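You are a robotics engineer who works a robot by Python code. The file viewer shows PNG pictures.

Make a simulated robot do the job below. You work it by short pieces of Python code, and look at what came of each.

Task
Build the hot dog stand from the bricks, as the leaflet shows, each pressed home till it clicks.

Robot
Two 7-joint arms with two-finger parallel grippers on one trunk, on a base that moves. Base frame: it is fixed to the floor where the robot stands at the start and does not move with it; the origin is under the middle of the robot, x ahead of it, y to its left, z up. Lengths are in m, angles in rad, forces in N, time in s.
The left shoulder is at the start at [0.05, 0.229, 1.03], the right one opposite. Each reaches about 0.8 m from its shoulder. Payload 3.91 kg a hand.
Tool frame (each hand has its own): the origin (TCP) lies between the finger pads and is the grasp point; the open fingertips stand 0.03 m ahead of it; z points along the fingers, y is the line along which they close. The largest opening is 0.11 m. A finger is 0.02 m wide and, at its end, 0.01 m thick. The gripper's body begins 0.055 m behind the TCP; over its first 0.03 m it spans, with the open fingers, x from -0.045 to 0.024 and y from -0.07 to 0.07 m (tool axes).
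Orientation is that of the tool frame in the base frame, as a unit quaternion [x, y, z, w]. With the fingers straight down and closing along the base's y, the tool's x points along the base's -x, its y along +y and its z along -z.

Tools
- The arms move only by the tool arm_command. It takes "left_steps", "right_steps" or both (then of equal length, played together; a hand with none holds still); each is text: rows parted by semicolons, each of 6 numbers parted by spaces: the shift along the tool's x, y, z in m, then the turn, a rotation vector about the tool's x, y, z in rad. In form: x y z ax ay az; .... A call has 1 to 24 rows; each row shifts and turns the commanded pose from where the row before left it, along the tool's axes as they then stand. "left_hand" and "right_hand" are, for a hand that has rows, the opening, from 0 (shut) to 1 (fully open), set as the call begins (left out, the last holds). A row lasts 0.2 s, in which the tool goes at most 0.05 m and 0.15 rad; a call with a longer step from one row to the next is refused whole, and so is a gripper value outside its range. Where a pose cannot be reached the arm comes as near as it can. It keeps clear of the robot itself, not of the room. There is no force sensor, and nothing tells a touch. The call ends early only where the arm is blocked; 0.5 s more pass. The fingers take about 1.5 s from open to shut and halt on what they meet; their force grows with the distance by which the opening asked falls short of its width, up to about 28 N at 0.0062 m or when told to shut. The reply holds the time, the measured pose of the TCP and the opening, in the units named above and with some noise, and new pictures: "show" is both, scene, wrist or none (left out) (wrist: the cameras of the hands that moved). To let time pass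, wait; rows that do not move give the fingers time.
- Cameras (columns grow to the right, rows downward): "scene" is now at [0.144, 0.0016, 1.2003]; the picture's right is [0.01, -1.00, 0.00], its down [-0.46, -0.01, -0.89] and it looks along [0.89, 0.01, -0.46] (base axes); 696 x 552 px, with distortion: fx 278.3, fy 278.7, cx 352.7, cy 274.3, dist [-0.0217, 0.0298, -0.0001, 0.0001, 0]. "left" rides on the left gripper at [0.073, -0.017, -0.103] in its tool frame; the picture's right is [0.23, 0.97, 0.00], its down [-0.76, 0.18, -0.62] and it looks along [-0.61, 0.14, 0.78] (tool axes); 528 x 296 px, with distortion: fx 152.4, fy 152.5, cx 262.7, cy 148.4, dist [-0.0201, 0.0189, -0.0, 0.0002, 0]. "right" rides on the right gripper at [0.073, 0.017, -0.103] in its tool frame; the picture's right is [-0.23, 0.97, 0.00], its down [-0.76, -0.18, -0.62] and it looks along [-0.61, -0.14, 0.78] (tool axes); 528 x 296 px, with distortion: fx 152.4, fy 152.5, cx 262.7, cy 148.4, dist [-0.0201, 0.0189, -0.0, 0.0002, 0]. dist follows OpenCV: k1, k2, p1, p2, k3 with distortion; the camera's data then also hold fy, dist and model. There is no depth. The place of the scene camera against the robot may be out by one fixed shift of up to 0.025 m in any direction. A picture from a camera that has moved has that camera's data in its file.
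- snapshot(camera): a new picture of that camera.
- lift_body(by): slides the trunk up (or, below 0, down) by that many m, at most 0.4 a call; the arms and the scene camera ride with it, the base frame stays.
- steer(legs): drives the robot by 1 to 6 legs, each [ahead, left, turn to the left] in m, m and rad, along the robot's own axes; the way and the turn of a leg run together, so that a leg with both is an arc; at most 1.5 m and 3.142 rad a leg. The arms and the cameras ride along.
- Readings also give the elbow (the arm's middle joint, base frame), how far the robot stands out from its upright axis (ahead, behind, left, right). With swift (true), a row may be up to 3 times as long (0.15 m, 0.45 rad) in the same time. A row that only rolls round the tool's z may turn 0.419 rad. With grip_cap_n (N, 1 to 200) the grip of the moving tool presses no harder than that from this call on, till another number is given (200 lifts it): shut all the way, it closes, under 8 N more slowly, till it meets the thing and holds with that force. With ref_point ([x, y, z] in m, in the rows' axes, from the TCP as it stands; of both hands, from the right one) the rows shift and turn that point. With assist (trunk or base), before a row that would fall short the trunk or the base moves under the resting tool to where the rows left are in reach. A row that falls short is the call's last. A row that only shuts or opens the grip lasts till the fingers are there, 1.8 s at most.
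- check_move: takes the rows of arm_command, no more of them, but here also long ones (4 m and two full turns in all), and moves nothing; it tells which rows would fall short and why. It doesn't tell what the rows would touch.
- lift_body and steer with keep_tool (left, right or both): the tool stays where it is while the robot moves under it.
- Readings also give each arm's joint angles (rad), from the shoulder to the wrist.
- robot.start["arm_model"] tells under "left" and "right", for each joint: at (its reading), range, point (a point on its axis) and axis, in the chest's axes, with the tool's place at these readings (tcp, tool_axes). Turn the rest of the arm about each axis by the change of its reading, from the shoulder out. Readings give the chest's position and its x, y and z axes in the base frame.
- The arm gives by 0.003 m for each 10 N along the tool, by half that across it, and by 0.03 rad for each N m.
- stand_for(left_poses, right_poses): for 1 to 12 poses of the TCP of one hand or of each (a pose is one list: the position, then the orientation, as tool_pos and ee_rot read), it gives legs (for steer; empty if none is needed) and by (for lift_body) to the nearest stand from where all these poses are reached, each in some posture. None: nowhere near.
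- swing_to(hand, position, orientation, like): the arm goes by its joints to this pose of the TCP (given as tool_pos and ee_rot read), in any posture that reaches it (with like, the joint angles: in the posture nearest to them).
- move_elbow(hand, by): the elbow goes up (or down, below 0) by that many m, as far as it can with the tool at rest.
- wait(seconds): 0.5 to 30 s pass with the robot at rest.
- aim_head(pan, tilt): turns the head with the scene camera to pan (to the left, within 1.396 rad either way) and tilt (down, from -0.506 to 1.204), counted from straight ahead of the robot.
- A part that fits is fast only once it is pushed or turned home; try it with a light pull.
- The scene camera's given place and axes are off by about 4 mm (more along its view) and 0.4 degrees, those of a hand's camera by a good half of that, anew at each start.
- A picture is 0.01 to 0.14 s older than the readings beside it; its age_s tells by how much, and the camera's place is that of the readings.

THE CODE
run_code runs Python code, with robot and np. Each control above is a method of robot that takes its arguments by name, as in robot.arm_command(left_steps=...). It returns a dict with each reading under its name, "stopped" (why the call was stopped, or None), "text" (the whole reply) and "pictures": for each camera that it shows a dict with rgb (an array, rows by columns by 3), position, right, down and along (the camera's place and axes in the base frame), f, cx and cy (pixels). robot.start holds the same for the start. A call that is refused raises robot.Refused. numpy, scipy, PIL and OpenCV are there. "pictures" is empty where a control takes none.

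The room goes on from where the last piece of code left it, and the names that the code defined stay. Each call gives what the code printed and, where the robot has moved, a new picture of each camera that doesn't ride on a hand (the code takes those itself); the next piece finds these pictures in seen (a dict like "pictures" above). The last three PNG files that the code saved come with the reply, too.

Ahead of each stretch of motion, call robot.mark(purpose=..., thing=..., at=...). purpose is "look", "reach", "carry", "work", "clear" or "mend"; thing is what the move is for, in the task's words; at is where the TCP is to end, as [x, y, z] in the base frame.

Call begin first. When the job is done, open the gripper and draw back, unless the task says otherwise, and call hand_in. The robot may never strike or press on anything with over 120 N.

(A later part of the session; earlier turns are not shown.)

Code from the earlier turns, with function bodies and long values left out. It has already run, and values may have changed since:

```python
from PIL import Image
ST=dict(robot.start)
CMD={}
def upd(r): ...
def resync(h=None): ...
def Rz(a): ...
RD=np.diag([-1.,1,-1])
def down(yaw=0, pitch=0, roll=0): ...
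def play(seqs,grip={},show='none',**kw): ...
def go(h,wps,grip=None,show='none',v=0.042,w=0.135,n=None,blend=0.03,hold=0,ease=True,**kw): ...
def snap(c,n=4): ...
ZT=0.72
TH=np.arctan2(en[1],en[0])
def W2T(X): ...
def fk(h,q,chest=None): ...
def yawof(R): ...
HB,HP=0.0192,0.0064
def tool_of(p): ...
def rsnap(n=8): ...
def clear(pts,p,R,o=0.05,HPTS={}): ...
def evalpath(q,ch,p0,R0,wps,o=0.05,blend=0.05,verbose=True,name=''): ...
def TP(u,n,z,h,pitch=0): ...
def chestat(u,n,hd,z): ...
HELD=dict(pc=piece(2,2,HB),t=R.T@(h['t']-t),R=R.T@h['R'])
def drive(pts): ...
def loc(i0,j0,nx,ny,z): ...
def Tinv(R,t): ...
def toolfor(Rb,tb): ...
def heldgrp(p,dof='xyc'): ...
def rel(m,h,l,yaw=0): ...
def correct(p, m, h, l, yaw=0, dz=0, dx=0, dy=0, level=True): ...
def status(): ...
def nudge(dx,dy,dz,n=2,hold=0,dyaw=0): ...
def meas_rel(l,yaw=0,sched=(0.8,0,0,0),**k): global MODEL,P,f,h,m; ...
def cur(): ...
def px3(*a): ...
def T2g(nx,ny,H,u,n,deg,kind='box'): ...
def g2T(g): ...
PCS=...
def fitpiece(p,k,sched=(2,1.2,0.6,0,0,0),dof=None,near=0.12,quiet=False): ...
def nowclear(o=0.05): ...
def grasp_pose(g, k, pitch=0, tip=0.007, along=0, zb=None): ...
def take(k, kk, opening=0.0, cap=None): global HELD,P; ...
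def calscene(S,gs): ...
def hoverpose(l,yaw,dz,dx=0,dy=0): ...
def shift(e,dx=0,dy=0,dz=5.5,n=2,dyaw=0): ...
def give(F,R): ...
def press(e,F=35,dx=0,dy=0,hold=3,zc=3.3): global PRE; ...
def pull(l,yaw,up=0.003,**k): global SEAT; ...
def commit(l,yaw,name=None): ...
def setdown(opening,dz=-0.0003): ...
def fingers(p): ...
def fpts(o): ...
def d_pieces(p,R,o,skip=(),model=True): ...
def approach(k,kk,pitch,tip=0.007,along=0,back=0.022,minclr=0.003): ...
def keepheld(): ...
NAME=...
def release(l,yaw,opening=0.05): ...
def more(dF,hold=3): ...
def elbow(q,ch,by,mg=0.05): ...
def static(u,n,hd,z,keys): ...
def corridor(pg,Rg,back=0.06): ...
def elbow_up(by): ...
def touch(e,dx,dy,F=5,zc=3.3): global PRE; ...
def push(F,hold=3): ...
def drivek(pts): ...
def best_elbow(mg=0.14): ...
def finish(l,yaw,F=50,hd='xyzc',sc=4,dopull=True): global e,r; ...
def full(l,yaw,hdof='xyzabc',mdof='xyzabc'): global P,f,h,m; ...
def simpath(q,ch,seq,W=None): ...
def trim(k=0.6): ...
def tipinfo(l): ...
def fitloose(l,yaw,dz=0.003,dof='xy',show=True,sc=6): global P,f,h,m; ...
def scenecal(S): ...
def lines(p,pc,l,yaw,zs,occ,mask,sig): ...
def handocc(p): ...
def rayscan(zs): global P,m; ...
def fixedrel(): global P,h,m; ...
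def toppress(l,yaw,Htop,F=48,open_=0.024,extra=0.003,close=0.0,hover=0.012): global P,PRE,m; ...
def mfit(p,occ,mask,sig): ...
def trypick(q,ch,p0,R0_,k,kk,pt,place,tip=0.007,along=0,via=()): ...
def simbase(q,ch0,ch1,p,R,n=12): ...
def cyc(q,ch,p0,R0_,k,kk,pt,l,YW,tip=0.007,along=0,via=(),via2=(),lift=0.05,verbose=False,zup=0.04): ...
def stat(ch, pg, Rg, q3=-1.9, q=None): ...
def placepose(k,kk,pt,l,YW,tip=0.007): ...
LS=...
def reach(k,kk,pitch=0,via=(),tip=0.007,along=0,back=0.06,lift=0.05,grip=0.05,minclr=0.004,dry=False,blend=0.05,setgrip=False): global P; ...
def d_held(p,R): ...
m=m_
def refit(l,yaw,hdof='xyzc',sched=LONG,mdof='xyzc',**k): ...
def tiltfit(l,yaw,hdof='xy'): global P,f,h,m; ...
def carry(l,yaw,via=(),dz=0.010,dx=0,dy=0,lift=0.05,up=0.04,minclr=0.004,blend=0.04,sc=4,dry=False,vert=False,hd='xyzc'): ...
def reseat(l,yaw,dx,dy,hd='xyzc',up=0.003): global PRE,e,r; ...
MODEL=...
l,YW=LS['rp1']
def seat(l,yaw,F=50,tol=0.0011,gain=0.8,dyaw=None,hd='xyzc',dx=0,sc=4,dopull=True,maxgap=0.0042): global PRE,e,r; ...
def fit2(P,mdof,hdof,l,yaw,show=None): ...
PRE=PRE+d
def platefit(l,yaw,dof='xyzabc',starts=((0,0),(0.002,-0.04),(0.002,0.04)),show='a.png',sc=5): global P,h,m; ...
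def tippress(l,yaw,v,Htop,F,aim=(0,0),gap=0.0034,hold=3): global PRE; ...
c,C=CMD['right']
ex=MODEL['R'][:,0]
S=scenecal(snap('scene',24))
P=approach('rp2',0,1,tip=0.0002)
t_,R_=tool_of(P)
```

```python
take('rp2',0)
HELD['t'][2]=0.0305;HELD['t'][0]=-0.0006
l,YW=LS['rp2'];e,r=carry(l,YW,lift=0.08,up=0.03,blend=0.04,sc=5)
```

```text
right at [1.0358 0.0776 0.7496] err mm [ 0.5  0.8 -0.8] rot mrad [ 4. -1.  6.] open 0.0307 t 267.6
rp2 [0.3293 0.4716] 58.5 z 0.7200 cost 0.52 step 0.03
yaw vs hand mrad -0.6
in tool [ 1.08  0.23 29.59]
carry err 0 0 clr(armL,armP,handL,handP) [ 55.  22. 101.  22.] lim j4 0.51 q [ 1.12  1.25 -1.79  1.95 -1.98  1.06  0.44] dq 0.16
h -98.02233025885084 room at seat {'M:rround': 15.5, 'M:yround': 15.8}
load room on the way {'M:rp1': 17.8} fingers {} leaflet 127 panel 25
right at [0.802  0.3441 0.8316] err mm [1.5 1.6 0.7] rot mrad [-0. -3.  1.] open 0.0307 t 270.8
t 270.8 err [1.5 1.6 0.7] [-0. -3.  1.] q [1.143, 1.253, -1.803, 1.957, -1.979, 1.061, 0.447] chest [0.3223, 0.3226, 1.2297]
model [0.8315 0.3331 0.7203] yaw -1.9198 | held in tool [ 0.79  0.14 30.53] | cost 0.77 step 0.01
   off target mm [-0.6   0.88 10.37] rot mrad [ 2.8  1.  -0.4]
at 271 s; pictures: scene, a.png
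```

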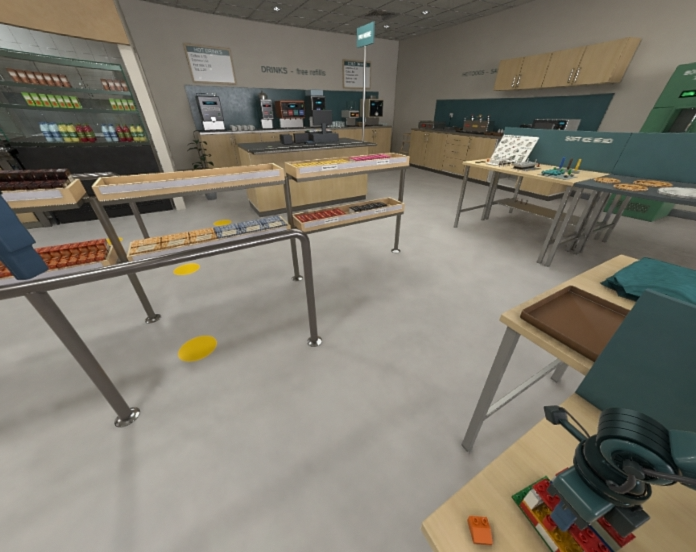

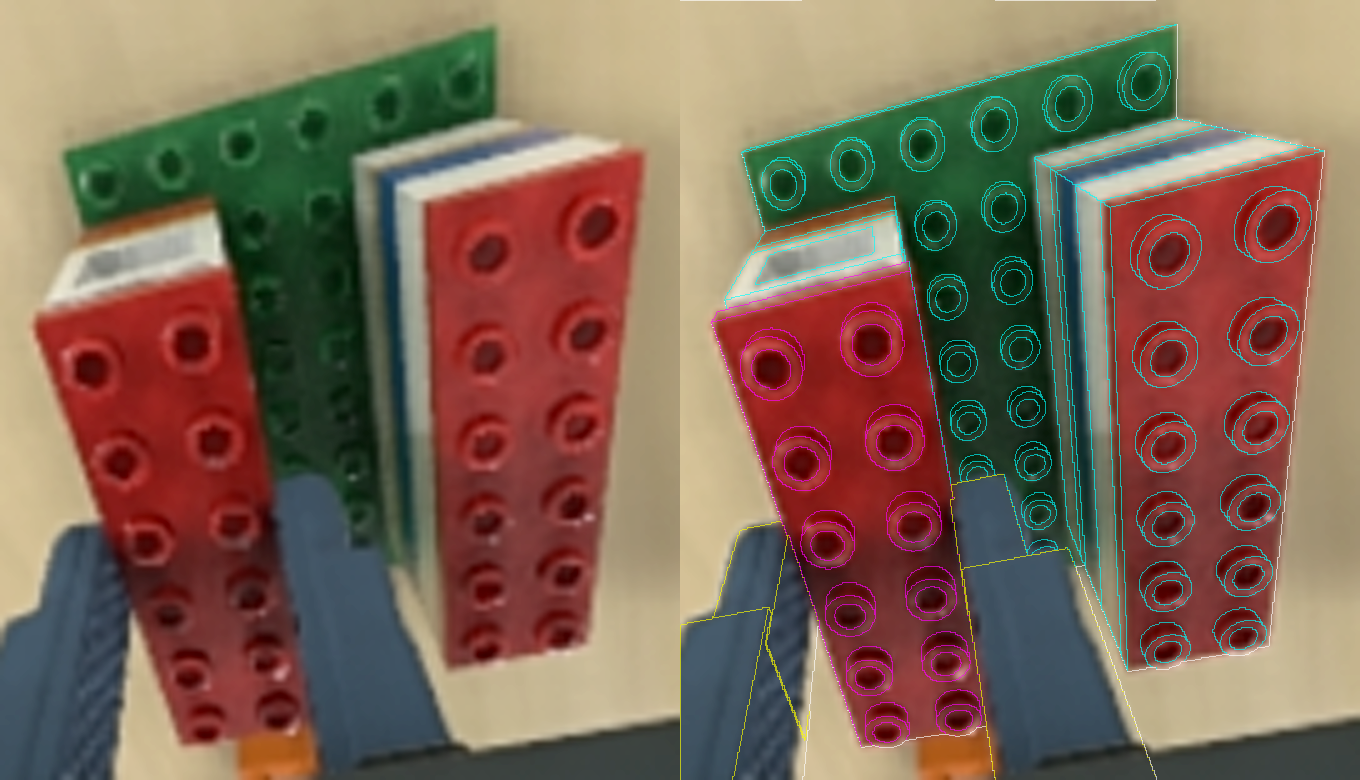

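```python
ok=seat(l,YW,46,sc=5);print(ok);status()
```

```text
right at [0.8002 0.342  0.8237] err mm [ 0.5 -0.3  1.4] rot mrad [-2. -4.  1.] open 0.0307 t 271.7
model [0.8308 0.3311 0.7193] yaw -1.9184 | held in tool [ 0.64  0.06 30.83] | cost 0.77 step 0.01
   off target mm [ 0.06 -0.14  3.17] rot mrad [ 4.5 -0.1 -2. ]
right at [0.8002 0.342  0.8218] err mm [ 0.6 -0.2 11.8] rot mrad [ 2. -9.  1.] open 0.0307 t 273.0
model [0.831  0.3312 0.7209] yaw -1.9181 | held in tool [ 0.88  0.19 30.33] | cost 0.79 step 0.06
   off target mm [-0.24 -0.04  0.16] rot mrad [ 7.9  4.8 -1.7]
right at [0.8007 0.3423 0.824 ] err mm [ 1.  -0.  -1.8] rot mrad [ 2. -2.  1.] open 0.0307 t 274.0
model [0.8311 0.3315 0.7228] yaw -1.9165 | held in tool [ 0.78  0.17 30.38] | cost 0.84 step 0.19
   off target mm [-0.23  0.07  0.42] rot mrad [ 1.2  2.2 -2.7]
HOLDS
True
t 274.0 err [ 1.  -0.  -1.8] [ 2. -2.  1.] q [1.122, 1.246, -1.798, 1.948, -1.988, 1.051, 0.45] chest [0.3204, 0.322, 1.2306]
at 274 s; pictures: scene, a.png
```

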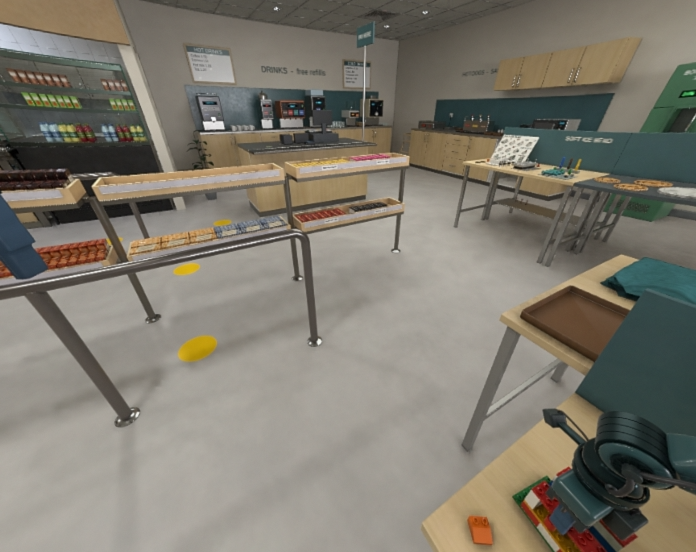

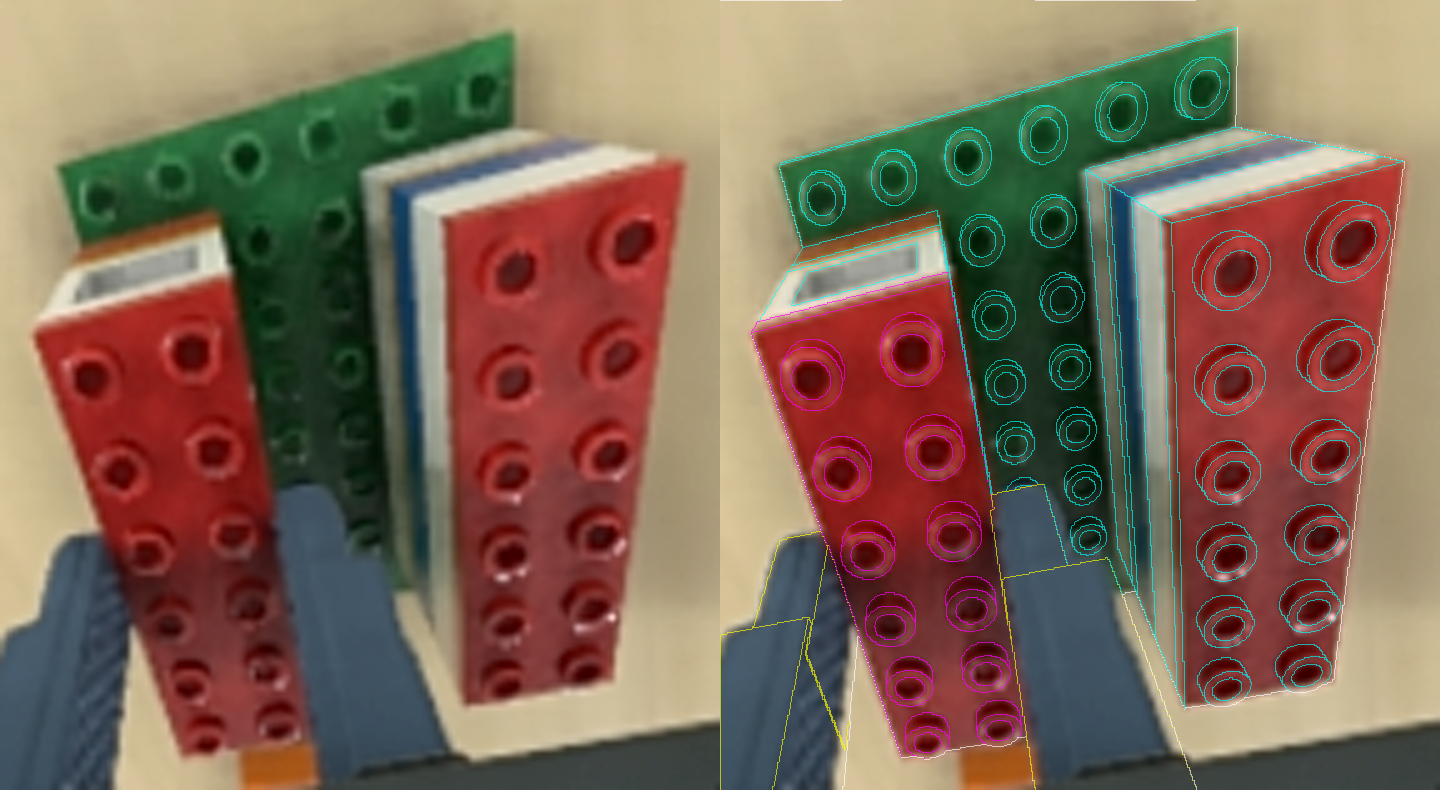

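```python
m_=m;full(l,YW);m=m_
release(l,YW,0.046)
LS.update({'o26':(loc(3,0,2,6,3*HP+3*HB),None),'brown':(loc(3,-1,2,8,3*HP+4*HB),None),'yp3':(loc(3,0,2,6,4*HP+4*HB),None)})
def TPm(l,h,tipz,pt=0):
    p=MODEL['t']+MODEL['R']@l;Rg=down(yawof(MODEL['R'])+np.radians(h),np.radians(pt));return p+[0,0,tipz]-Rg[:,2]*0.03,Rg
tg={'o26':grasp_pose(PCS['o26'],2,0),'brown':grasp_pose(PCS['brown'],0,0,0.0003),'yp3k0':grasp_pose(PCS['yp3'],0,0,0.0003),'yp3k2':grasp_pose(PCS['yp3'],2,0,0.0003),'slope2':grasp_pose(PCS['slope2'],0,0),'M-8':TPm(LS['o26'][0],90,0.007),'M-188':TPm(LS['o26'][0],-90,0.007)}
for u,n,hd in[(0.42,-0.258,37),(0.47,-0.258,37),(0.52,-0.258,37),(0.56,-0.258,37),(0.52,-0.281,50),(0.56,-0.281,60)]:
    for z in(1.16,1.2,1.24):
        ch=chestat(u,n,hd,z);s=''
        for k,(pg,Rg) in tg.items():
            q,C=stat(ch,pg,Rg)
            if q is None: s+=' %s:--'%k;continue
            q2=elbow(q,ch,0.3,0.14);C2=clear(fk('right',q2,ch)[2],pg,Rg)
            s+=' %s:%d/%d/%.1f'%(k,C[0]*1e3,C2[0]*1e3,q[3])
        print(u,hd,z,s)
for k,(pg,Rg) in tg.items():
    q,C=stat(chestat(0.5,-0.258,37,1.16),pg,Rg)
    if q is not None: print(k,np.round(C*1e3),np.round(q,2))
```

```text
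0.79   off target mm [ 0.16 -0.3  -0.35] rot mrad [ 11.1 -14.1   2. ]
0.789   off target mm [ 0.18 -0.31 -0.38] rot mrad [ 10.5 -14.6   2. ]
0.79   off target mm [ 0.18 -0.31 -0.38] rot mrad [ 10.4 -14.4   2. ]
0.79   off target mm [ 0.17 -0.3  -0.36] rot mrad [ 10.8 -14.3   2. ]
model [0.8306 0.3316 0.7226] [-11.1   0.5   0. ]
right at [0.7994 0.3414 0.8215] err mm [-0.3 -0.9  0. ] rot mrad [ 3. -1.  3.] open 0.0307 t 274.5
right at [0.7993 0.3414 0.8216] err mm [-0.4 -0.9  0.1] rot mrad [ 3. -1.  3.] open 0.046 t 275.0
0.42 37 1.16  o26:11/21/0.9 brown:2/17/1.3 yp3k0:-- yp3k2:-8/-4/0.3 slope2:-- M-8:86/151/1.0 M-188:86/151/1.0
0.42 37 1.2  o26:19/29/0.8 brown:11/22/1.2 yp3k0:-- yp3k2:-- slope2:-- M-8:103/159/0.9 M-188:103/159/0.9
0.42 37 1.24  o26:20/27/0.5 brown:14/25/1.0 yp3k0:-- yp3k2:-- slope2:-- M-8:123/168/0.8 M-188:123/168/0.8
0.47 37 1.16  o26:14/27/1.0 brown:4/22/1.3 yp3k0:9/10/0.7 yp3k2:9/21/0.7 slope2:-- M-8:109/139/0.6 M-188:109/139/0.6
0.47 37 1.2  o26:23/36/0.9 brown:12/26/1.1 yp3k0:8/8/0.4 yp3k2:10/16/0.4 slope2:-- M-8:137/152/0.4 M-188:137/152/0.4
0.47 37 1.24  o26:28/38/0.7 brown:17/27/1.0 yp3k0:-- yp3k2:-- slope2:-- M-8:-- M-188:--
0.52 37 1.16  o26:18/32/1.1 brown:7/26/1.2 yp3k0:17/30/0.8 yp3k2:17/30/0.8 slope2:-- M-8:-- M-188:--
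0.52 37 1.2  o26:27/41/1.0 brown:12/27/1.1 yp3k0:23/35/0.7 yp3k2:23/35/0.7 slope2:-- M-8:-- M-188:--
0.52 37 1.24  o26:32/44/0.8 brown:16/27/1.0 yp3k0:17/17/0.3 yp3k2:17/22/0.3 slope2:-- M-8:-- M-188:--
0.56 37 1.16  o26:22/36/1.1 brown:9/26/1.2 yp3k0:27/38/0.9 yp3k2:27/38/0.9 slope2:-- M-8:-- M-188:--
0.56 37 1.2  o26:30/44/1.0 brown:12/27/1.0 yp3k0:30/42/0.8 yp3k2:30/42/0.8 slope2:-- M-8:-- M-188:--
0.56 37 1.24  o26:34/48/0.9 brown:15/26/0.9 yp3k0:29/39/0.5 yp3k2:29/39/0.5 slope2:-- M-8:-- M-188:--
0.52 50 1.16  o26:26/29/1.1 brown:12/25/1.3 yp3k0:25/25/0.8 yp3k2:25/31/0.8 slope2:-- M-8:109/137/0.5 M-188:109/137/0.5
0.52 50 1.2  o26:35/42/1.0 brown:21/29/1.2 yp3k0:26/26/0.6 yp3k2:26/31/0.6 slope2:-- M-8:140/151/0.3 M-188:140/151/0.3
0.52 50 1.24  o26:39/47/0.8 brown:23/31/1.0 yp3k0:-- yp3k2:-- slope2:-- M-8:-- M-188:--
0.56 60 1.16  o26:43/61/1.2 brown:24/29/1.4 yp3k0:46/46/0.9 yp3k2:46/46/0.9 slope2:-- M-8:99/131/0.6 M-188:99/132/0.6
0.56 60 1.2  o26:52/52/1.1 brown:31/35/1.3 yp3k0:-- yp3k2:48/48/0.7 slope2:-- M-8:123/144/0.5 M-188:123/144/0.5
0.56 60 1.24  o26:55/59/0.9 brown:33/39/1.1 yp3k0:-- yp3k2:38/38/0.5 slope2:-- M-8:-- M-188:--
o26 [17. 84. 86. 39.] [ 1.22  1.3  -1.9   1.09 -1.32  0.94  0.48]
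brown [  7. 107.  32. 102.] [ 1.29  1.03 -1.9   1.25 -1.53  0.98 -0.71]
yp3k0 [14. 69. 64. 71.] [ 1.12  1.27 -1.9   0.79 -1.07  0.95 -2.73]
yp3k2 [ 14.  69. 102.  32.] [ 1.12  1.27 -1.9   0.79 -1.07  0.95  0.41]
at 275 s; pictures: scene
```

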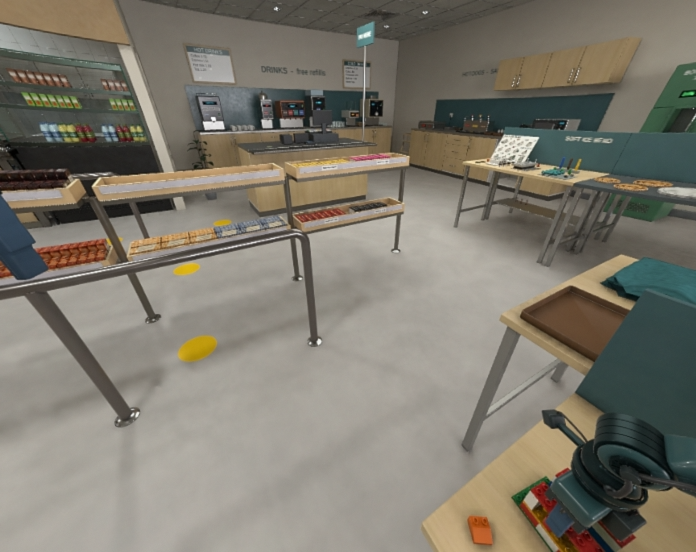

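```python
def hof(R):
    return (np.degrees(yawof(R@RD)-TH)+270)%360-270
def corr_out(pg,Rg,h0,zc=0.885):
    u,n=W2T(pg);h1=hof(Rg)
    if u>0.7: return [TP(0.27,0.39,zc,(h0-99)/2),TP(0.45,0.425,zc,-99+(h1+99)*0.2),TP(u-0.06,0.42,zc-0.02,-99+(h1+99)*0.9)]
    return [TP(0.27,0.39,zc,(h0+h1)/2),TP(u-0.10,0.41,zc-0.02,h1)]
def corr_in(pg,Rg,h2,zc=0.885):
    u,n=W2T(pg);h1=hof(Rg)
    if u>0.7: return [TP(u-0.08,0.42,zc-0.02,h1+(h2-h1)*0.1),TP(0.45,0.425,zc,h1+(h2-h1)*0.5),TP(0.27,0.39,zc+0.01,h1+(h2-h1)*0.8)]
    return [TP(u-0.10,0.41,zc-0.02,h1+(h2-h1)*0.1),TP(0.27,0.39,zc+0.01,h1+(h2-h1)*0.7)]
def trip(q,ch,B,k,kk,tip,hp,verbose=False,pt=0):
    l_=LS[k][0];pg,Rg=grasp_pose(PCS[k],kk,pt,tip);face=np.radians(hp+98);YW_=face-kk*np.pi/2
    YW_=np.round(YW_/(np.pi/2))*np.pi/2
    return cyc(q,ch,*B,k,kk,pt,l_,YW_,tip=tip,via=corr_out(pg,Rg,hof(B[1])),via2=corr_in(pg,Rg,hp),lift=0.04,verbose=verbose,zup=0.025)
q0,ch0,p0,R0_=cur();p1=p0+[0,0,0.04]
for u,n,hd,z in[(0.47,-0.258,37,1.2),(0.50,-0.275,45,1.2),(0.52,-0.281,50,1.2),(0.55,-0.281,55,1.2),(0.56,-0.281,60,1.2)]:
    q=simpath(q0,ch0,[(p1,R0_)])[0][0];ch=chestat(u,n,hd,z);q,e_,cm=simbase(q,ch0,ch,p1,R0_,n=24);print((u,n,hd,z),np.round(q,2),round(e_,4),round(cm,3))
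    B=(p1,R0_)
    for k,kk,tip,hp in[('o26',2,0.007,-188),('brown',0,0.0003,-188),('yp3',2,0.0003,-188)]:
        q,B,s,C,e_=trip(q,ch,B,k,kk,tip,hp);print('   ',s,np.round(q,2))
```

```text
(0.47, -0.258, 37, 1.2) [ 1.31 -0.1  -1.63  0.66 -1.71  1.36  0.  ] 0.0 0.08
    o26 k2 p0: err 0 clr [17, 67, 62, 18] j2 0.21 q4end 0.36 q3 -1.62 [ 1.26 -0.19 -1.62  0.36 -1.69  1.29  1.36]
    brown k0 p0: err 0 clr [3, 84, 32, 49] j2 0.24 q4end 0.45 q3 -1.62 [ 1.29 -0.15 -1.62  0.45 -1.69  1.32  1.4 ]
    yp3 k2 p0: err 0 clr [6, 67, 67, 17] j2 0.27 q4end 0.48 q3 -1.66 [ 1.31 -0.14 -1.66  0.48 -1.65  1.32  1.42]
(0.5, -0.275, 45, 1.2) [ 1.32  0.01 -1.62  0.64 -1.68  1.36 -0.  ] 0.0001 0.083
    o26 k2 p0: err 0 clr [27, 67, 62, 18] j4 0.27 q4end 0.31 q3 -1.61 [ 1.27 -0.09 -1.61  0.31 -1.65  1.29  1.33]
    brown k0 p0: err 0 clr [10, 84, 32, 49] j2 0.35 q4end 0.41 q3 -1.61 [ 1.3  -0.04 -1.61  0.41 -1.65  1.31  1.39]
    yp3 k2 p0: err 0 clr [16, 67, 67, 17] j2 0.37 q4end 0.44 q3 -1.67 [ 1.32 -0.03 -1.67  0.44 -1.6   1.31  1.41]
(0.52, -0.281, 50, 1.2) [ 1.32  0.09 -1.61  0.63 -1.67  1.35  0.  ] 0.0001 0.085
    o26 k2 p0: err 0 clr [35, 67, 62, 18] j4 0.28 q4end 0.31 q3 -1.61 [ 1.28 -0.01 -1.61  0.31 -1.63  1.28  1.35]
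    brown k0 p0: err 0 clr [16, 84, 32, 49] j4 0.36 q4end 0.41 q3 -1.61 [ 1.3   0.03 -1.61  0.41 -1.63  1.3   1.4 ]
    yp3 k2 p0: err 0 clr [27, 67, 67, 17] j4 0.41 q4end 0.45 q3 -1.68 [ 1.33  0.05 -1.68  0.45 -1.57  1.3   1.42]
(0.55, -0.281, 55, 1.2) [ 1.33  0.11 -1.6   0.55 -1.65  1.35 -0.02] 0.0001 0.085
    o26 k2 p0: err 4 clr [45, 67, 62, 18] j4 0.10 q4end 0.20 q3 -1.59 [ 1.28 -0.01 -1.59  0.2  -1.61  1.28  1.31]
    brown k0 p0: err 0 clr [23, 84, 32, 49] j4 0.10 q4end 0.20 q3 -1.59 [ 1.3  -0.   -1.59  0.2  -1.61  1.3   1.31]
    yp3 k2 p0: err 0 clr [43, 67, 67, 17] j4 0.26 q4end 0.30 q3 -1.63 [ 1.32  0.04 -1.63  0.3  -1.58  1.31  1.36]
(0.56, -0.281, 60, 1.2) [ 1.33  0.26 -1.61  0.69 -1.65  1.34  0.06] 0.0 0.085
    o26 k2 p0: err 0 clr [53, 67, 62, 18] j4 0.42 q4end 0.45 q3 -1.59 [ 1.28  0.2  -1.59  0.45 -1.63  1.28  1.45]
    brown k0 p0: err 0 clr [30, 84, 32, 49] j4 0.47 q4end 0.52 q3 -1.59 [ 1.3   0.23 -1.59  0.52 -1.63  1.3   1.48]
    yp3 k2 p0: err 0 clr [50, 67, 67, 17] j3 0.18 q4end 0.55 q3 -1.53 [ 1.29  0.24 -1.53  0.55 -1.69  1.33  1.49]
at 275 s; pictures: none, as the robot has not moved
```

```python
q0,ch0,p0,R0_=cur();print(W2T(ch0[0]),ch0[0][2],W2T([0,0]),{k:ST[k] for k in ST if 'out' in k or 'ahead' in k})
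E=TP(0.19,0.41,0.895,-100)
qE,inf=evalpath(q0,ch0,p0,R0_,[(p0+[0,0,0.045],R0_),E],name='entry')
def ride(q,ch0,ch1,B,n=20):
    y0,y1=yawof(ch0[1]),yawof(ch1[1]);Cs=[]
    for s in np.linspace(0,1,n+1):
        ch=(ch0[0]+(ch1[0]-ch0[0])*s,Rz(y0+(y1-y0)*s));T=ch[1]@ch0[1].T;p=ch[0]+T@(B[0]-ch0[0]);R=T@B[1];Cs.append(clear(fk('right',q,ch)[2],p,R))
    return (p,R),np.min(Cs,0)
for u,n,hd,z in[(0.49,-0.281,54,1.23),(0.50,-0.281,57,1.23),(0.51,-0.281,60,1.23),(0.52,-0.281,55,1.2),(0.51,-0.281,53,1.2)]:
    ch=chestat(u,n,hd,z);B,C=ride(qE,ch0,ch,E);q=qE;print((u,n,hd,z),'ride',np.round(C*1e3),W2T(B[0]),B[0][2])
    for i,(k,kk,tip,hp) in enumerate([('o26',2,0.007,-188),('brown',0,0.0003,-188),('yp3',2,0.0003,-188)]):
        if i==0:
            pg,Rg=grasp_pose(PCS[k],kk,0,tip);q,B,s,C,e_=cyc(q,ch,*B,k,kk,0,LS[k][0],np.pi/2,tip=tip,via=corr_out(pg,Rg,-99)[2:],via2=corr_in(pg,Rg,hp),lift=0,zup=0.025)
        else: q,B,s,C,e_=trip(q,ch,B,k,kk,tip,hp)
        print('   ',s,np.round(q,2),round(hof(B[1])))
```

```text
[ 0.2406 -0.2788] 1.2307 [ 0.6226 -0.5247] {'stands out': [0.436, 0.295, 0.554, 0.581], "left joints allow a turn about the tool's z of": [3.491, -2.793], "right joints allow a turn about the tool's z of": [2.618, -3.491], 'right hand out of reach, approached as far as the arm can': 'row 1'}
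entry err 0 0 clr(armL,armP,handL,handP) [120.  82. 190.  73.] lim j4 0.51 q [ 1.26  1.41 -1.69  1.34 -1.52  1.15 -0.42] dq 0.08
(0.49, -0.281, 54, 1.23) ride [94. 81. 59. 72.] [0.5121 0.4093] 0.8943000000000001
    o26 k2 p0: err 0 clr [43, 67, 68, 22] j3 0.49 q4end 0.79 q3 -1.78 [ 1.28  0.31 -1.78  0.79 -1.56  1.17  1.58] -188
    brown k0 p0: err 0 clr [26, 84, 32, 49] j3 0.69 q4end 0.83 q3 -1.79 [ 1.31  0.33 -1.79  0.83 -1.55  1.18  1.6 ] -188
    yp3 k2 p0: err 12 clr [15, 67, 67, 17] j4 0.10 q4end 0.85 q3 -1.81 [ 1.33  0.34 -1.81  0.85 -1.54  1.19  1.61] -188
(0.5, -0.281, 57, 1.23) ride [93. 82. 59. 72.] [0.486  0.4095] 0.8943000000000001
    o26 k2 p0: err 0 clr [48, 67, 66, 22] j3 0.40 q4end 0.82 q3 -1.73 [ 1.27  0.37 -1.73  0.82 -1.6   1.18  1.6 ] -188
    brown k0 p0: err 0 clr [29, 84, 32, 49] j3 0.70 q4end 0.86 q3 -1.74 [ 1.3   0.39 -1.74  0.86 -1.59  1.19  1.62] -188
    yp3 k2 p0: err 8 clr [10, 67, 67, 17] j4 0.14 q4end 0.88 q3 -1.74 [ 1.31  0.4  -1.74  0.88 -1.59  1.21  1.63] -188
(0.51, -0.281, 60, 1.23) ride [92. 82. 58. 73.] [0.4599 0.4078] 0.8943000000000001
    o26 k2 p0: err 0 clr [53, 67, 63, 22] j3 0.27 q4end 0.85 q3 -1.68 [ 1.25  0.43 -1.68  0.85 -1.63  1.19  1.63] -188
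    brown k0 p0: err 0 clr [32, 84, 32, 49] j3 0.71 q4end 0.89 q3 -1.69 [ 1.27  0.45 -1.69  0.89 -1.63  1.21  1.64] -188
    yp3 k2 p0: err 120 clr [7, -30, 67, 17] j3 0.02 q4end 0.11 q3 -2.36 [ 1.27  0.06 -2.36  0.11 -0.79  1.2   1.2 ] -188
(0.52, -0.281, 55, 1.2) ride [89. 81. 57. 72.] [0.5301 0.4095] 0.8643000000000001
    o26 k2 p0: err 0 clr [44, 67, 66, 22] j3 0.48 q4end 0.67 q3 -1.69 [ 1.3   0.25 -1.69  0.67 -1.59  1.26  1.53] -188
    brown k0 p0: err 0 clr [25, 84, 32, 49] j2 0.66 q4end 0.71 q3 -1.69 [ 1.33  0.27 -1.69  0.71 -1.59  1.27  1.55] -188
    yp3 k2 p0: err 0 clr [34, 67, 67, 17] j3 0.30 q4end 0.73 q3 -1.67 [ 1.33  0.28 -1.67  0.73 -1.6   1.29  1.56] -188
(0.51, -0.281, 53, 1.2) ride [88. 80. 57. 71.] [0.5442 0.4088] 0.8643000000000001
    o26 k2 p0: err 0 clr [41, 67, 67, 22] j3 0.53 q4end 0.67 q3 -1.70 [ 1.31  0.22 -1.7   0.67 -1.58  1.25  1.53] -188
    brown k0 p0: err 0 clr [23, 84, 32, 49] j2 0.64 q4end 0.72 q3 -1.71 [ 1.33  0.24 -1.71  0.72 -1.58  1.27  1.55] -188
    yp3 k2 p0: err 0 clr [28, 67, 67, 17] j3 0.38 q4end 0.74 q3 -1.72 [ 1.35  0.25 -1.72  0.74 -1.56  1.27  1.56] -188
at 275 s; pictures: none, as the robot has not moved
```

```python
p0,R0_=CMD['right'];E=TP(0.19,0.415,0.905,-100)
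robot.mark(purpose='reach',thing=NAME['o26'],at=grasp_pose(PCS['o26'],2,0)[0].tolist())
go('right',[(p0+[0,0,0.045],R0_),E],blend=0.03);status();nowclear()
P=rsnap(12);Image.fromarray(P['rgb']).resize((1056,592),Image.LANCZOS).save('b.png')
r_=drive([(0.52,-0.282,55)]);print(r_['stopped']);status();nowclear()
```

```text
right at [1.0095 0.2265 0.9048] err mm [ 0.1  0.2 -0.2] rot mrad [5. 3. 4.] open 0.046 t 277.2
t 277.2 err [ 0.1  0.2 -0.2] [5. 3. 4.] q [1.213, 1.412, -1.593, 1.326, -1.527, 1.192, -0.449] chest [0.3204, 0.322, 1.2307]
clear now (armL,armP,handL,handP) [146.  77. 196.  67.]
base [ 0.5201 -0.2818] 1.2296 55.073116450998164 hand [0.5308 0.4145] 0.9071 -104.73622612725582 t 279.5
None
t 279.5 err [0. 0. 0.] [0. 0. 0.] q [1.213, 1.412, -1.593, 1.328, -1.529, 1.192, -0.445] chest [0.259, 0.0494, 1.2296]
clear now (armL,armP,handL,handP) [111.  79.  76.  67.]
at 279 s; pictures: scene, b.png
```

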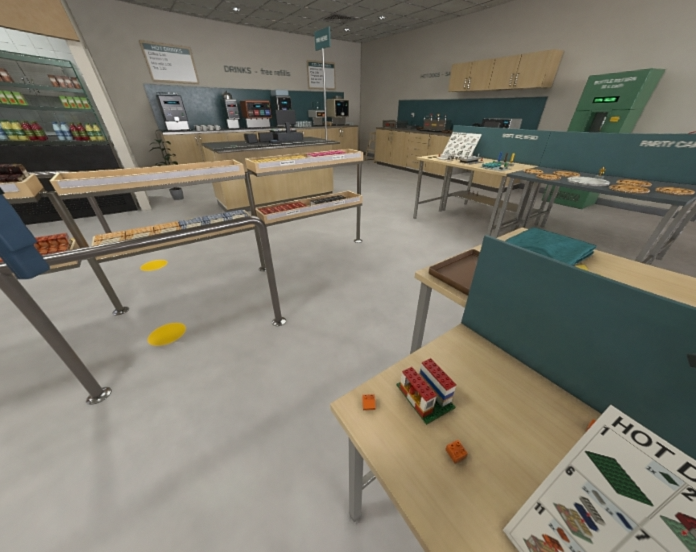

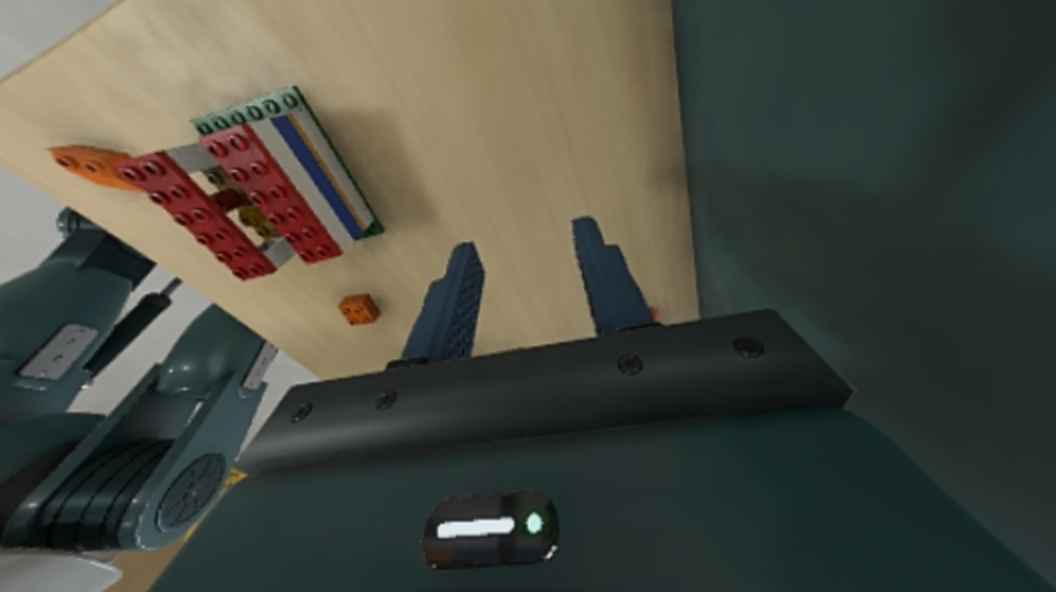

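```python
P=rsnap(12);fitpiece(P,'brown');Image.fromarray(P['rgb']).resize((1056,592),Image.LANCZOS).save('b.png')
q0,ch0,p0,R0_=cur()
for dz in(0,-0.025):
    ch=(ch0[0]+[0,0,dz],ch0[1]);B=(p0+[0,0,dz],R0_);q=q0
    for i,(k,kk,tip,hp) in enumerate([('o26',2,0.007,-188),('brown',0,0.0003,-188),('yp3',2,0.0003,-188)]):
        if i==0:
            pg,Rg=grasp_pose(PCS[k],kk,0,tip);q,B,s,C,e_=cyc(q,ch,*B,k,kk,0,LS[k][0],np.pi/2,tip=tip,via=corr_out(pg,Rg,-99)[2:],via2=corr_in(pg,Rg,hp),lift=0,zup=0.025)
        else: q,B,s,C,e_=trip(q,ch,B,k,kk,tip,hp)
        print(dz,s,np.round(q,2),round(hof(B[1])))
```

```text
brown [0.5809 0.3825] 0.2 z 0.7200 cost 0.39 step 0.02
0 o26 k2 p0: err 0 clr [47, 67, 73, 21] j4 0.50 q4end 0.53 q3 -1.70 [ 1.25  0.18 -1.7   0.53 -1.57  1.21  1.46] -188
0 brown k0 p0: err 0 clr [26, 84, 31, 49] j4 0.55 q4end 0.59 q3 -1.71 [ 1.28  0.21 -1.71  0.59 -1.57  1.22  1.5 ] -188
0 yp3 k2 p0: err 0 clr [10, 67, 67, 17] j4 0.18 q4end 0.62 q3 -1.76 [ 1.31  0.22 -1.76  0.62 -1.52  1.22  1.51] -188
-0.025 o26 k2 p0: err 0 clr [44, 67, 73, 21] j3 0.55 q4end 0.65 q3 -1.65 [ 1.28  0.24 -1.65  0.65 -1.63  1.26  1.52] -188
-0.025 brown k0 p0: err 0 clr [24, 84, 31, 49] j4 0.65 q4end 0.69 q3 -1.65 [ 1.31  0.26 -1.65  0.69 -1.62  1.28  1.54] -188
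-0.025 yp3 k2 p0: err 0 clr [32, 67, 67, 17] j3 0.35 q4end 0.71 q3 -1.66 [ 1.32  0.27 -1.66  0.71 -1.61  1.29  1.55] -188
at 279 s; pictures: b.png
```

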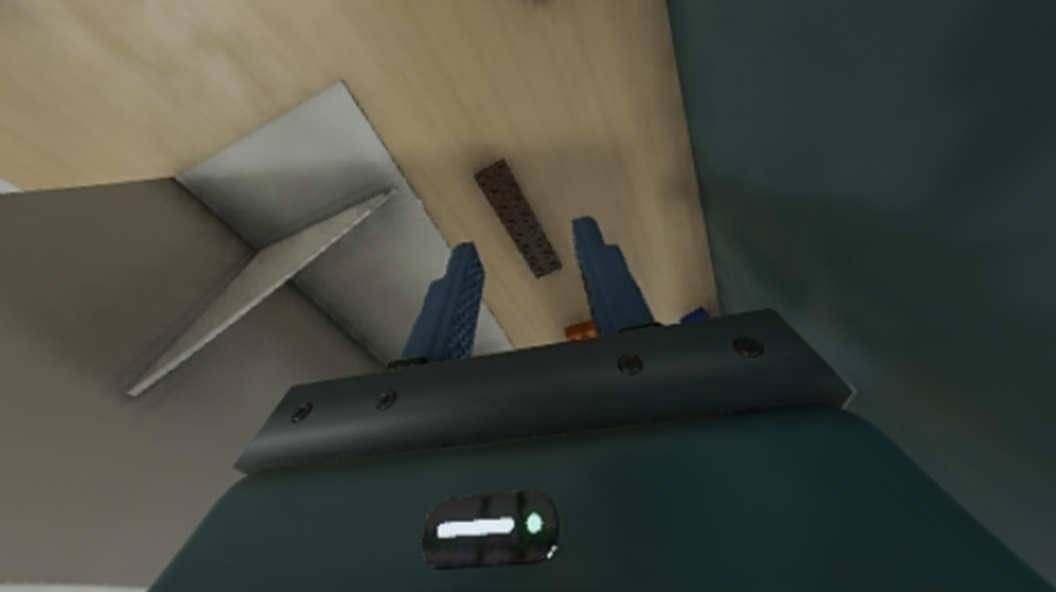

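```python
r_=upd(robot.lift_body(by=-0.028));resync();status()
reach('o26',2,0,lift=0,via=[TP(0.68,0.41,0.86,-165)],back=0.055)
Image.fromarray(P['rgb']).resize((1056,592),Image.LANCZOS).save('b.png')
```

```text
t 280.4 err [0. 0. 0.] [0. 0. 0.] q [1.206, 1.408, -1.59, 1.323, -1.529, 1.187, -0.447] chest [0.2595, 0.0494, 1.2044]
to o26 err 0 0 clr(armL,armP,handL,handP) [72. 77. 73. 29.] lim j3 0.67 q [ 1.    1.65 -1.89  1.14 -1.05  0.81  0.34] dq 0.07
down err 0 0 clr(armL,armP,handL,handP) [45. 84. 86. 39.] lim j3 0.56 q [ 0.9   1.48 -2.01  0.97 -0.77  0.69  0.19] dq 0.10
h 173.7328099805634 {'o26': 9.3, 'yp3': 15.8}
room on the way {}
right at [ 0.8824 -0.3278  0.8111] err mm [-0.3  0.9 -0.9] rot mrad [-3. -4. -1.] open 0.046 t 283.9
t 283.9 err [-0.3  0.9 -0.9] [-3. -4. -1.] q [0.922, 1.646, -1.824, 1.148, -1.044, 0.798, 0.349] chest [0.2595, 0.0494, 1.2044]
clear now (armL,armP,handL,handP) [71. 84. 92. 40.]
o26 [0.7556 0.4091] 84.2 z 0.7200 cost 0.75 step 0.17
at 284 s; pictures: scene, a.png, b.png
```

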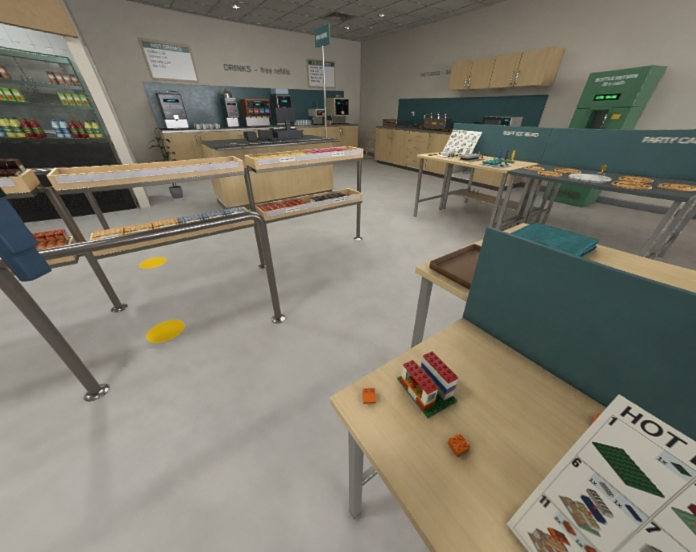

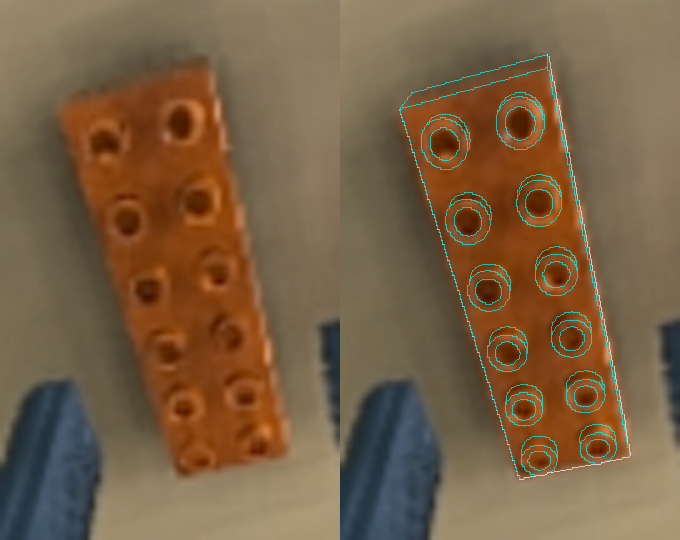

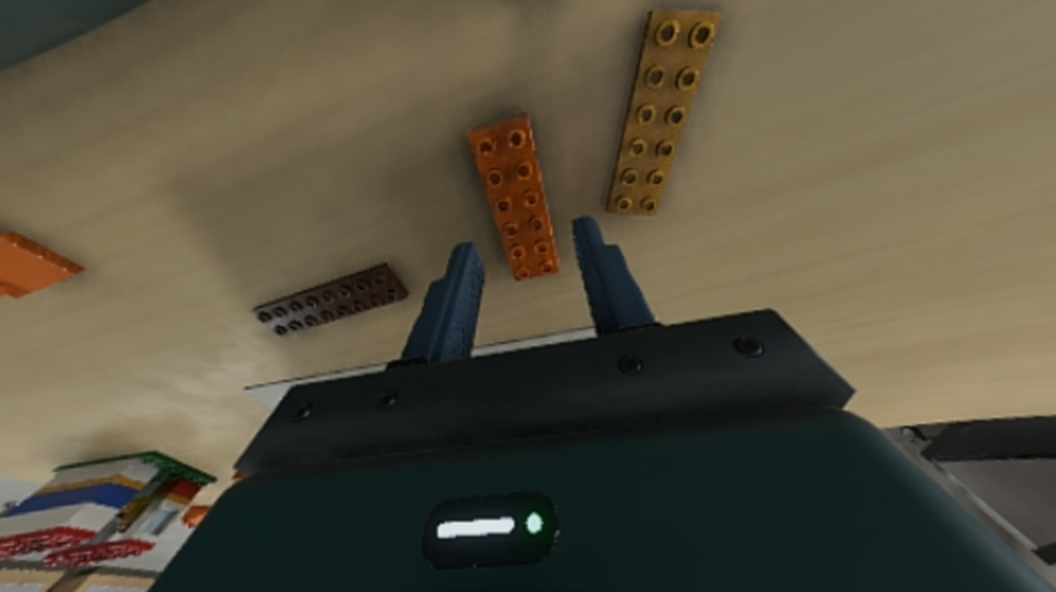

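```python
fitpiece(P,'yp3')
P=approach('o26',2,0,tip=0.006);status();nowclear()
take('o26',2)
l=LS['o26'][0];YW=np.pi/2
carry(l,YW,via=[TP(0.66,0.41,0.865,-187),TP(0.42,0.41,0.885,-187),TP(0.27,0.36,0.885,-188)],lift=0.06,up=0.025,dry=True)
```

```text
yp3 [0.8385 0.4234] 67.7 z 0.7200 cost 0.75 step 0.14
 err 0 0 clr(armL,armP,handL,handP) [44. 82. 88. 37.] lim j3 0.64 q [ 0.83  1.47 -1.92  0.96 -0.8   0.7   0.19] dq 0.09
finger room {'o26': 7.3}
right at [ 0.8834 -0.3247  0.7557] err mm [-1.9  0.8 -0.3] rot mrad [-6.  3.  0.] open 0.046 t 285.1
o26 [0.7555 0.4078] 84.3 z 0.7200 cost 0.80 step 0.12
in tool [ 0.7 -0.  35.7]
t 285.1 err [-1.9  0.8 -0.3] [-6.  3.  0.] q [0.812, 1.473, -1.895, 0.969, -0.824, 0.703, 0.215] chest [0.2595, 0.0494, 1.2044]
clear now (armL,armP,handL,handP) [43. 82. 86. 39.]
right at [ 0.8852 -0.3254  0.7561] err mm [-0.1  0.1  0.1] rot mrad [-6.  3.  0.] open 0.0307 t 285.9
o26 [0.756  0.4099] 84.4 z 0.7200 cost 0.79 step 0.22
yaw vs hand mrad 3.0
in tool [ 0.93  0.21 36.1 ]
carry err 0 0 clr(armL,armP,handL,handP) [50. 81. 56. 37.] lim j4 0.64 q [ 1.26  0.25 -1.53  0.67 -1.73  1.32  1.53] dq 0.09
h 172.27445856050664 room at seat {'M:whiteA': 12.9, 'M:win1': 15.2, 'M:win2': 14.7, 'M:rp1': 9.4, 'M:rp2': 8.0}
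load room on the way {} fingers {} leaflet 50 panel 86
at 286 s; pictures: scene, a.png
```

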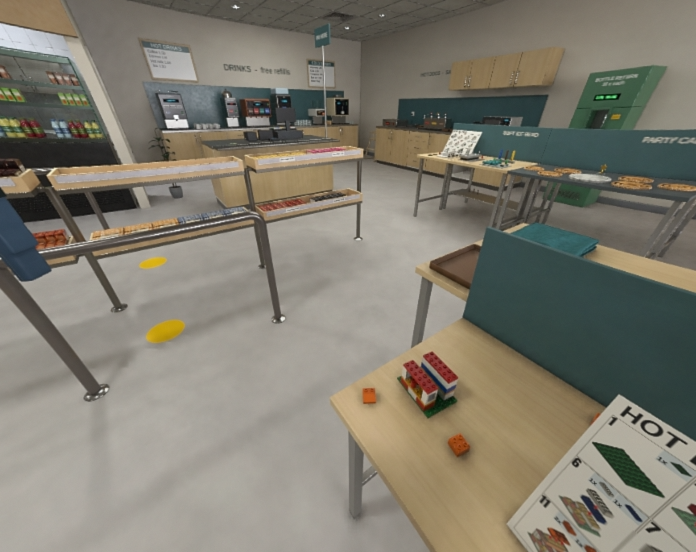

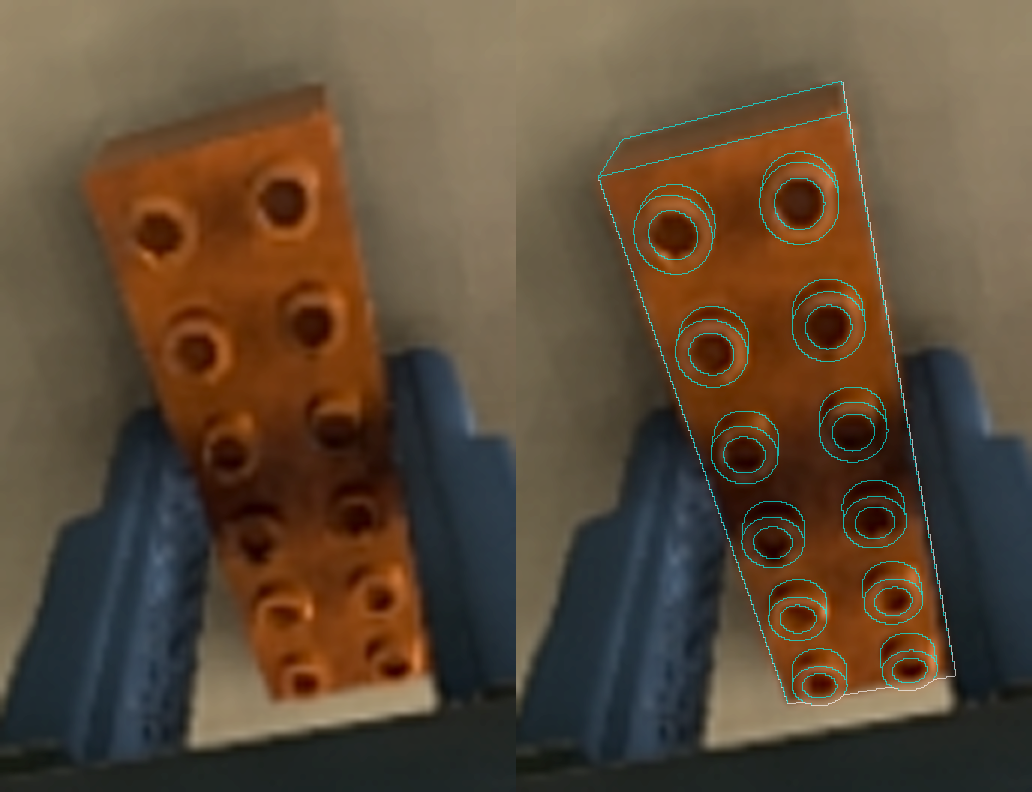

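```python
e,r=carry(l,YW,via=[TP(0.66,0.41,0.865,-187),TP(0.42,0.405,0.88,-187),TP(0.27,0.35,0.88,-188)],lift=0.06,up=0.025,blend=0.06)
```

```text
carry err 0 0 clr(armL,armP,handL,handP) [50. 81. 50. 37.] lim j4 0.64 q [ 1.26  0.25 -1.53  0.67 -1.73  1.32  1.53] dq 0.09
h 172.27445856050664 room at seat {'M:whiteA': 12.9, 'M:win1': 15.2, 'M:win2': 14.7, 'M:rp1': 9.4, 'M:rp2': 8.0}
load room on the way {} fingers {} leaflet 43 panel 86
right at [0.8285 0.3323 0.8425] err mm [-1.9  0.1 -0.4] rot mrad [0. 2. 2.] open 0.0307 t 290.4
t 290.4 err [-1.9  0.1 -0.4] [0. 2. 2.] q [1.276, 0.248, -1.58, 0.67, -1.686, 1.302, 1.534] chest [0.2594, 0.0495, 1.2046]
model [0.8301 0.33   0.7199] yaw -1.9169 | held in tool [ 0.96  0.36 36.05] | cost 1.13 step 0.04
   off target mm [-1.03 -1.38  9.74] rot mrad [-1.9 -0.4  7.6]
at 290 s; pictures: scene, a.png
```

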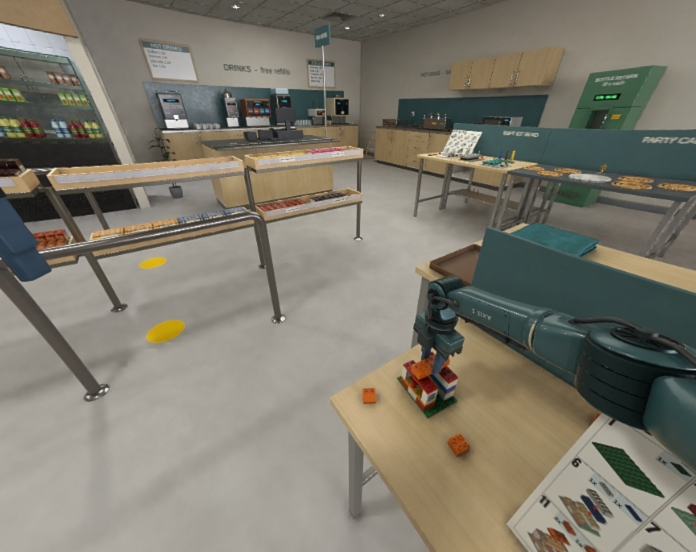

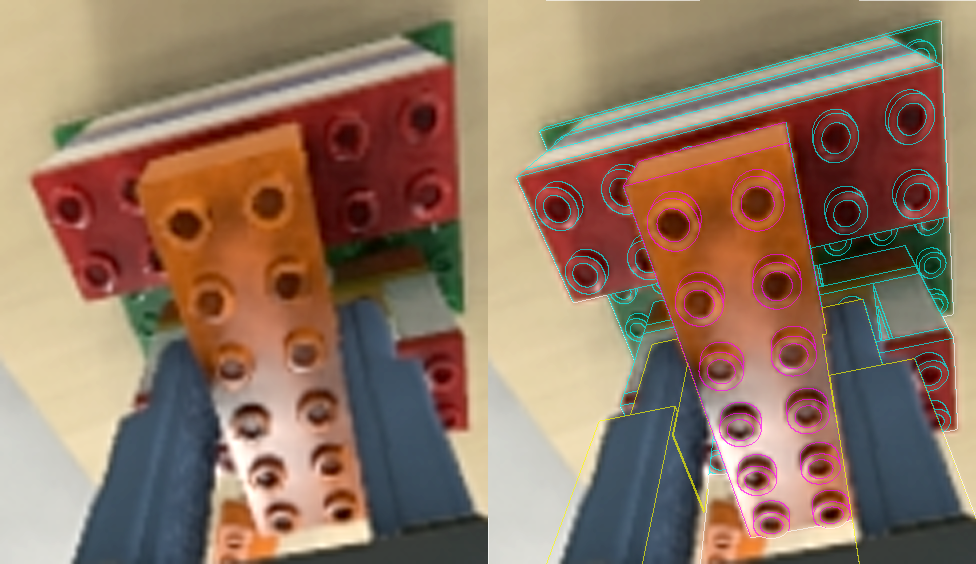

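```python
ok=seat(l,YW,52,dyaw=-0.005);print(ok);status()
```

```text
right at [0.8301 0.331  0.8381] err mm [-1.1 -0.1  3.1] rot mrad [-0. -2.  7.] open 0.0307 t 291.3
model [0.8302 0.3297 0.7205] yaw -1.9165 | held in tool [ 0.92  0.33 36.06] | cost 1.11 step 0.01
   off target mm [-0.62  0.47  4.71] rot mrad [2.1 0.3 7.3]
NOT ALIGNED
False
t 291.3 err [-1.1 -0.1  3.1] [-0. -2.  7.] q [1.269, 0.236, -1.581, 0.642, -1.686, 1.293, 1.518] chest [0.2584, 0.0488, 1.2052]
at 291 s; pictures: scene, a.png
```

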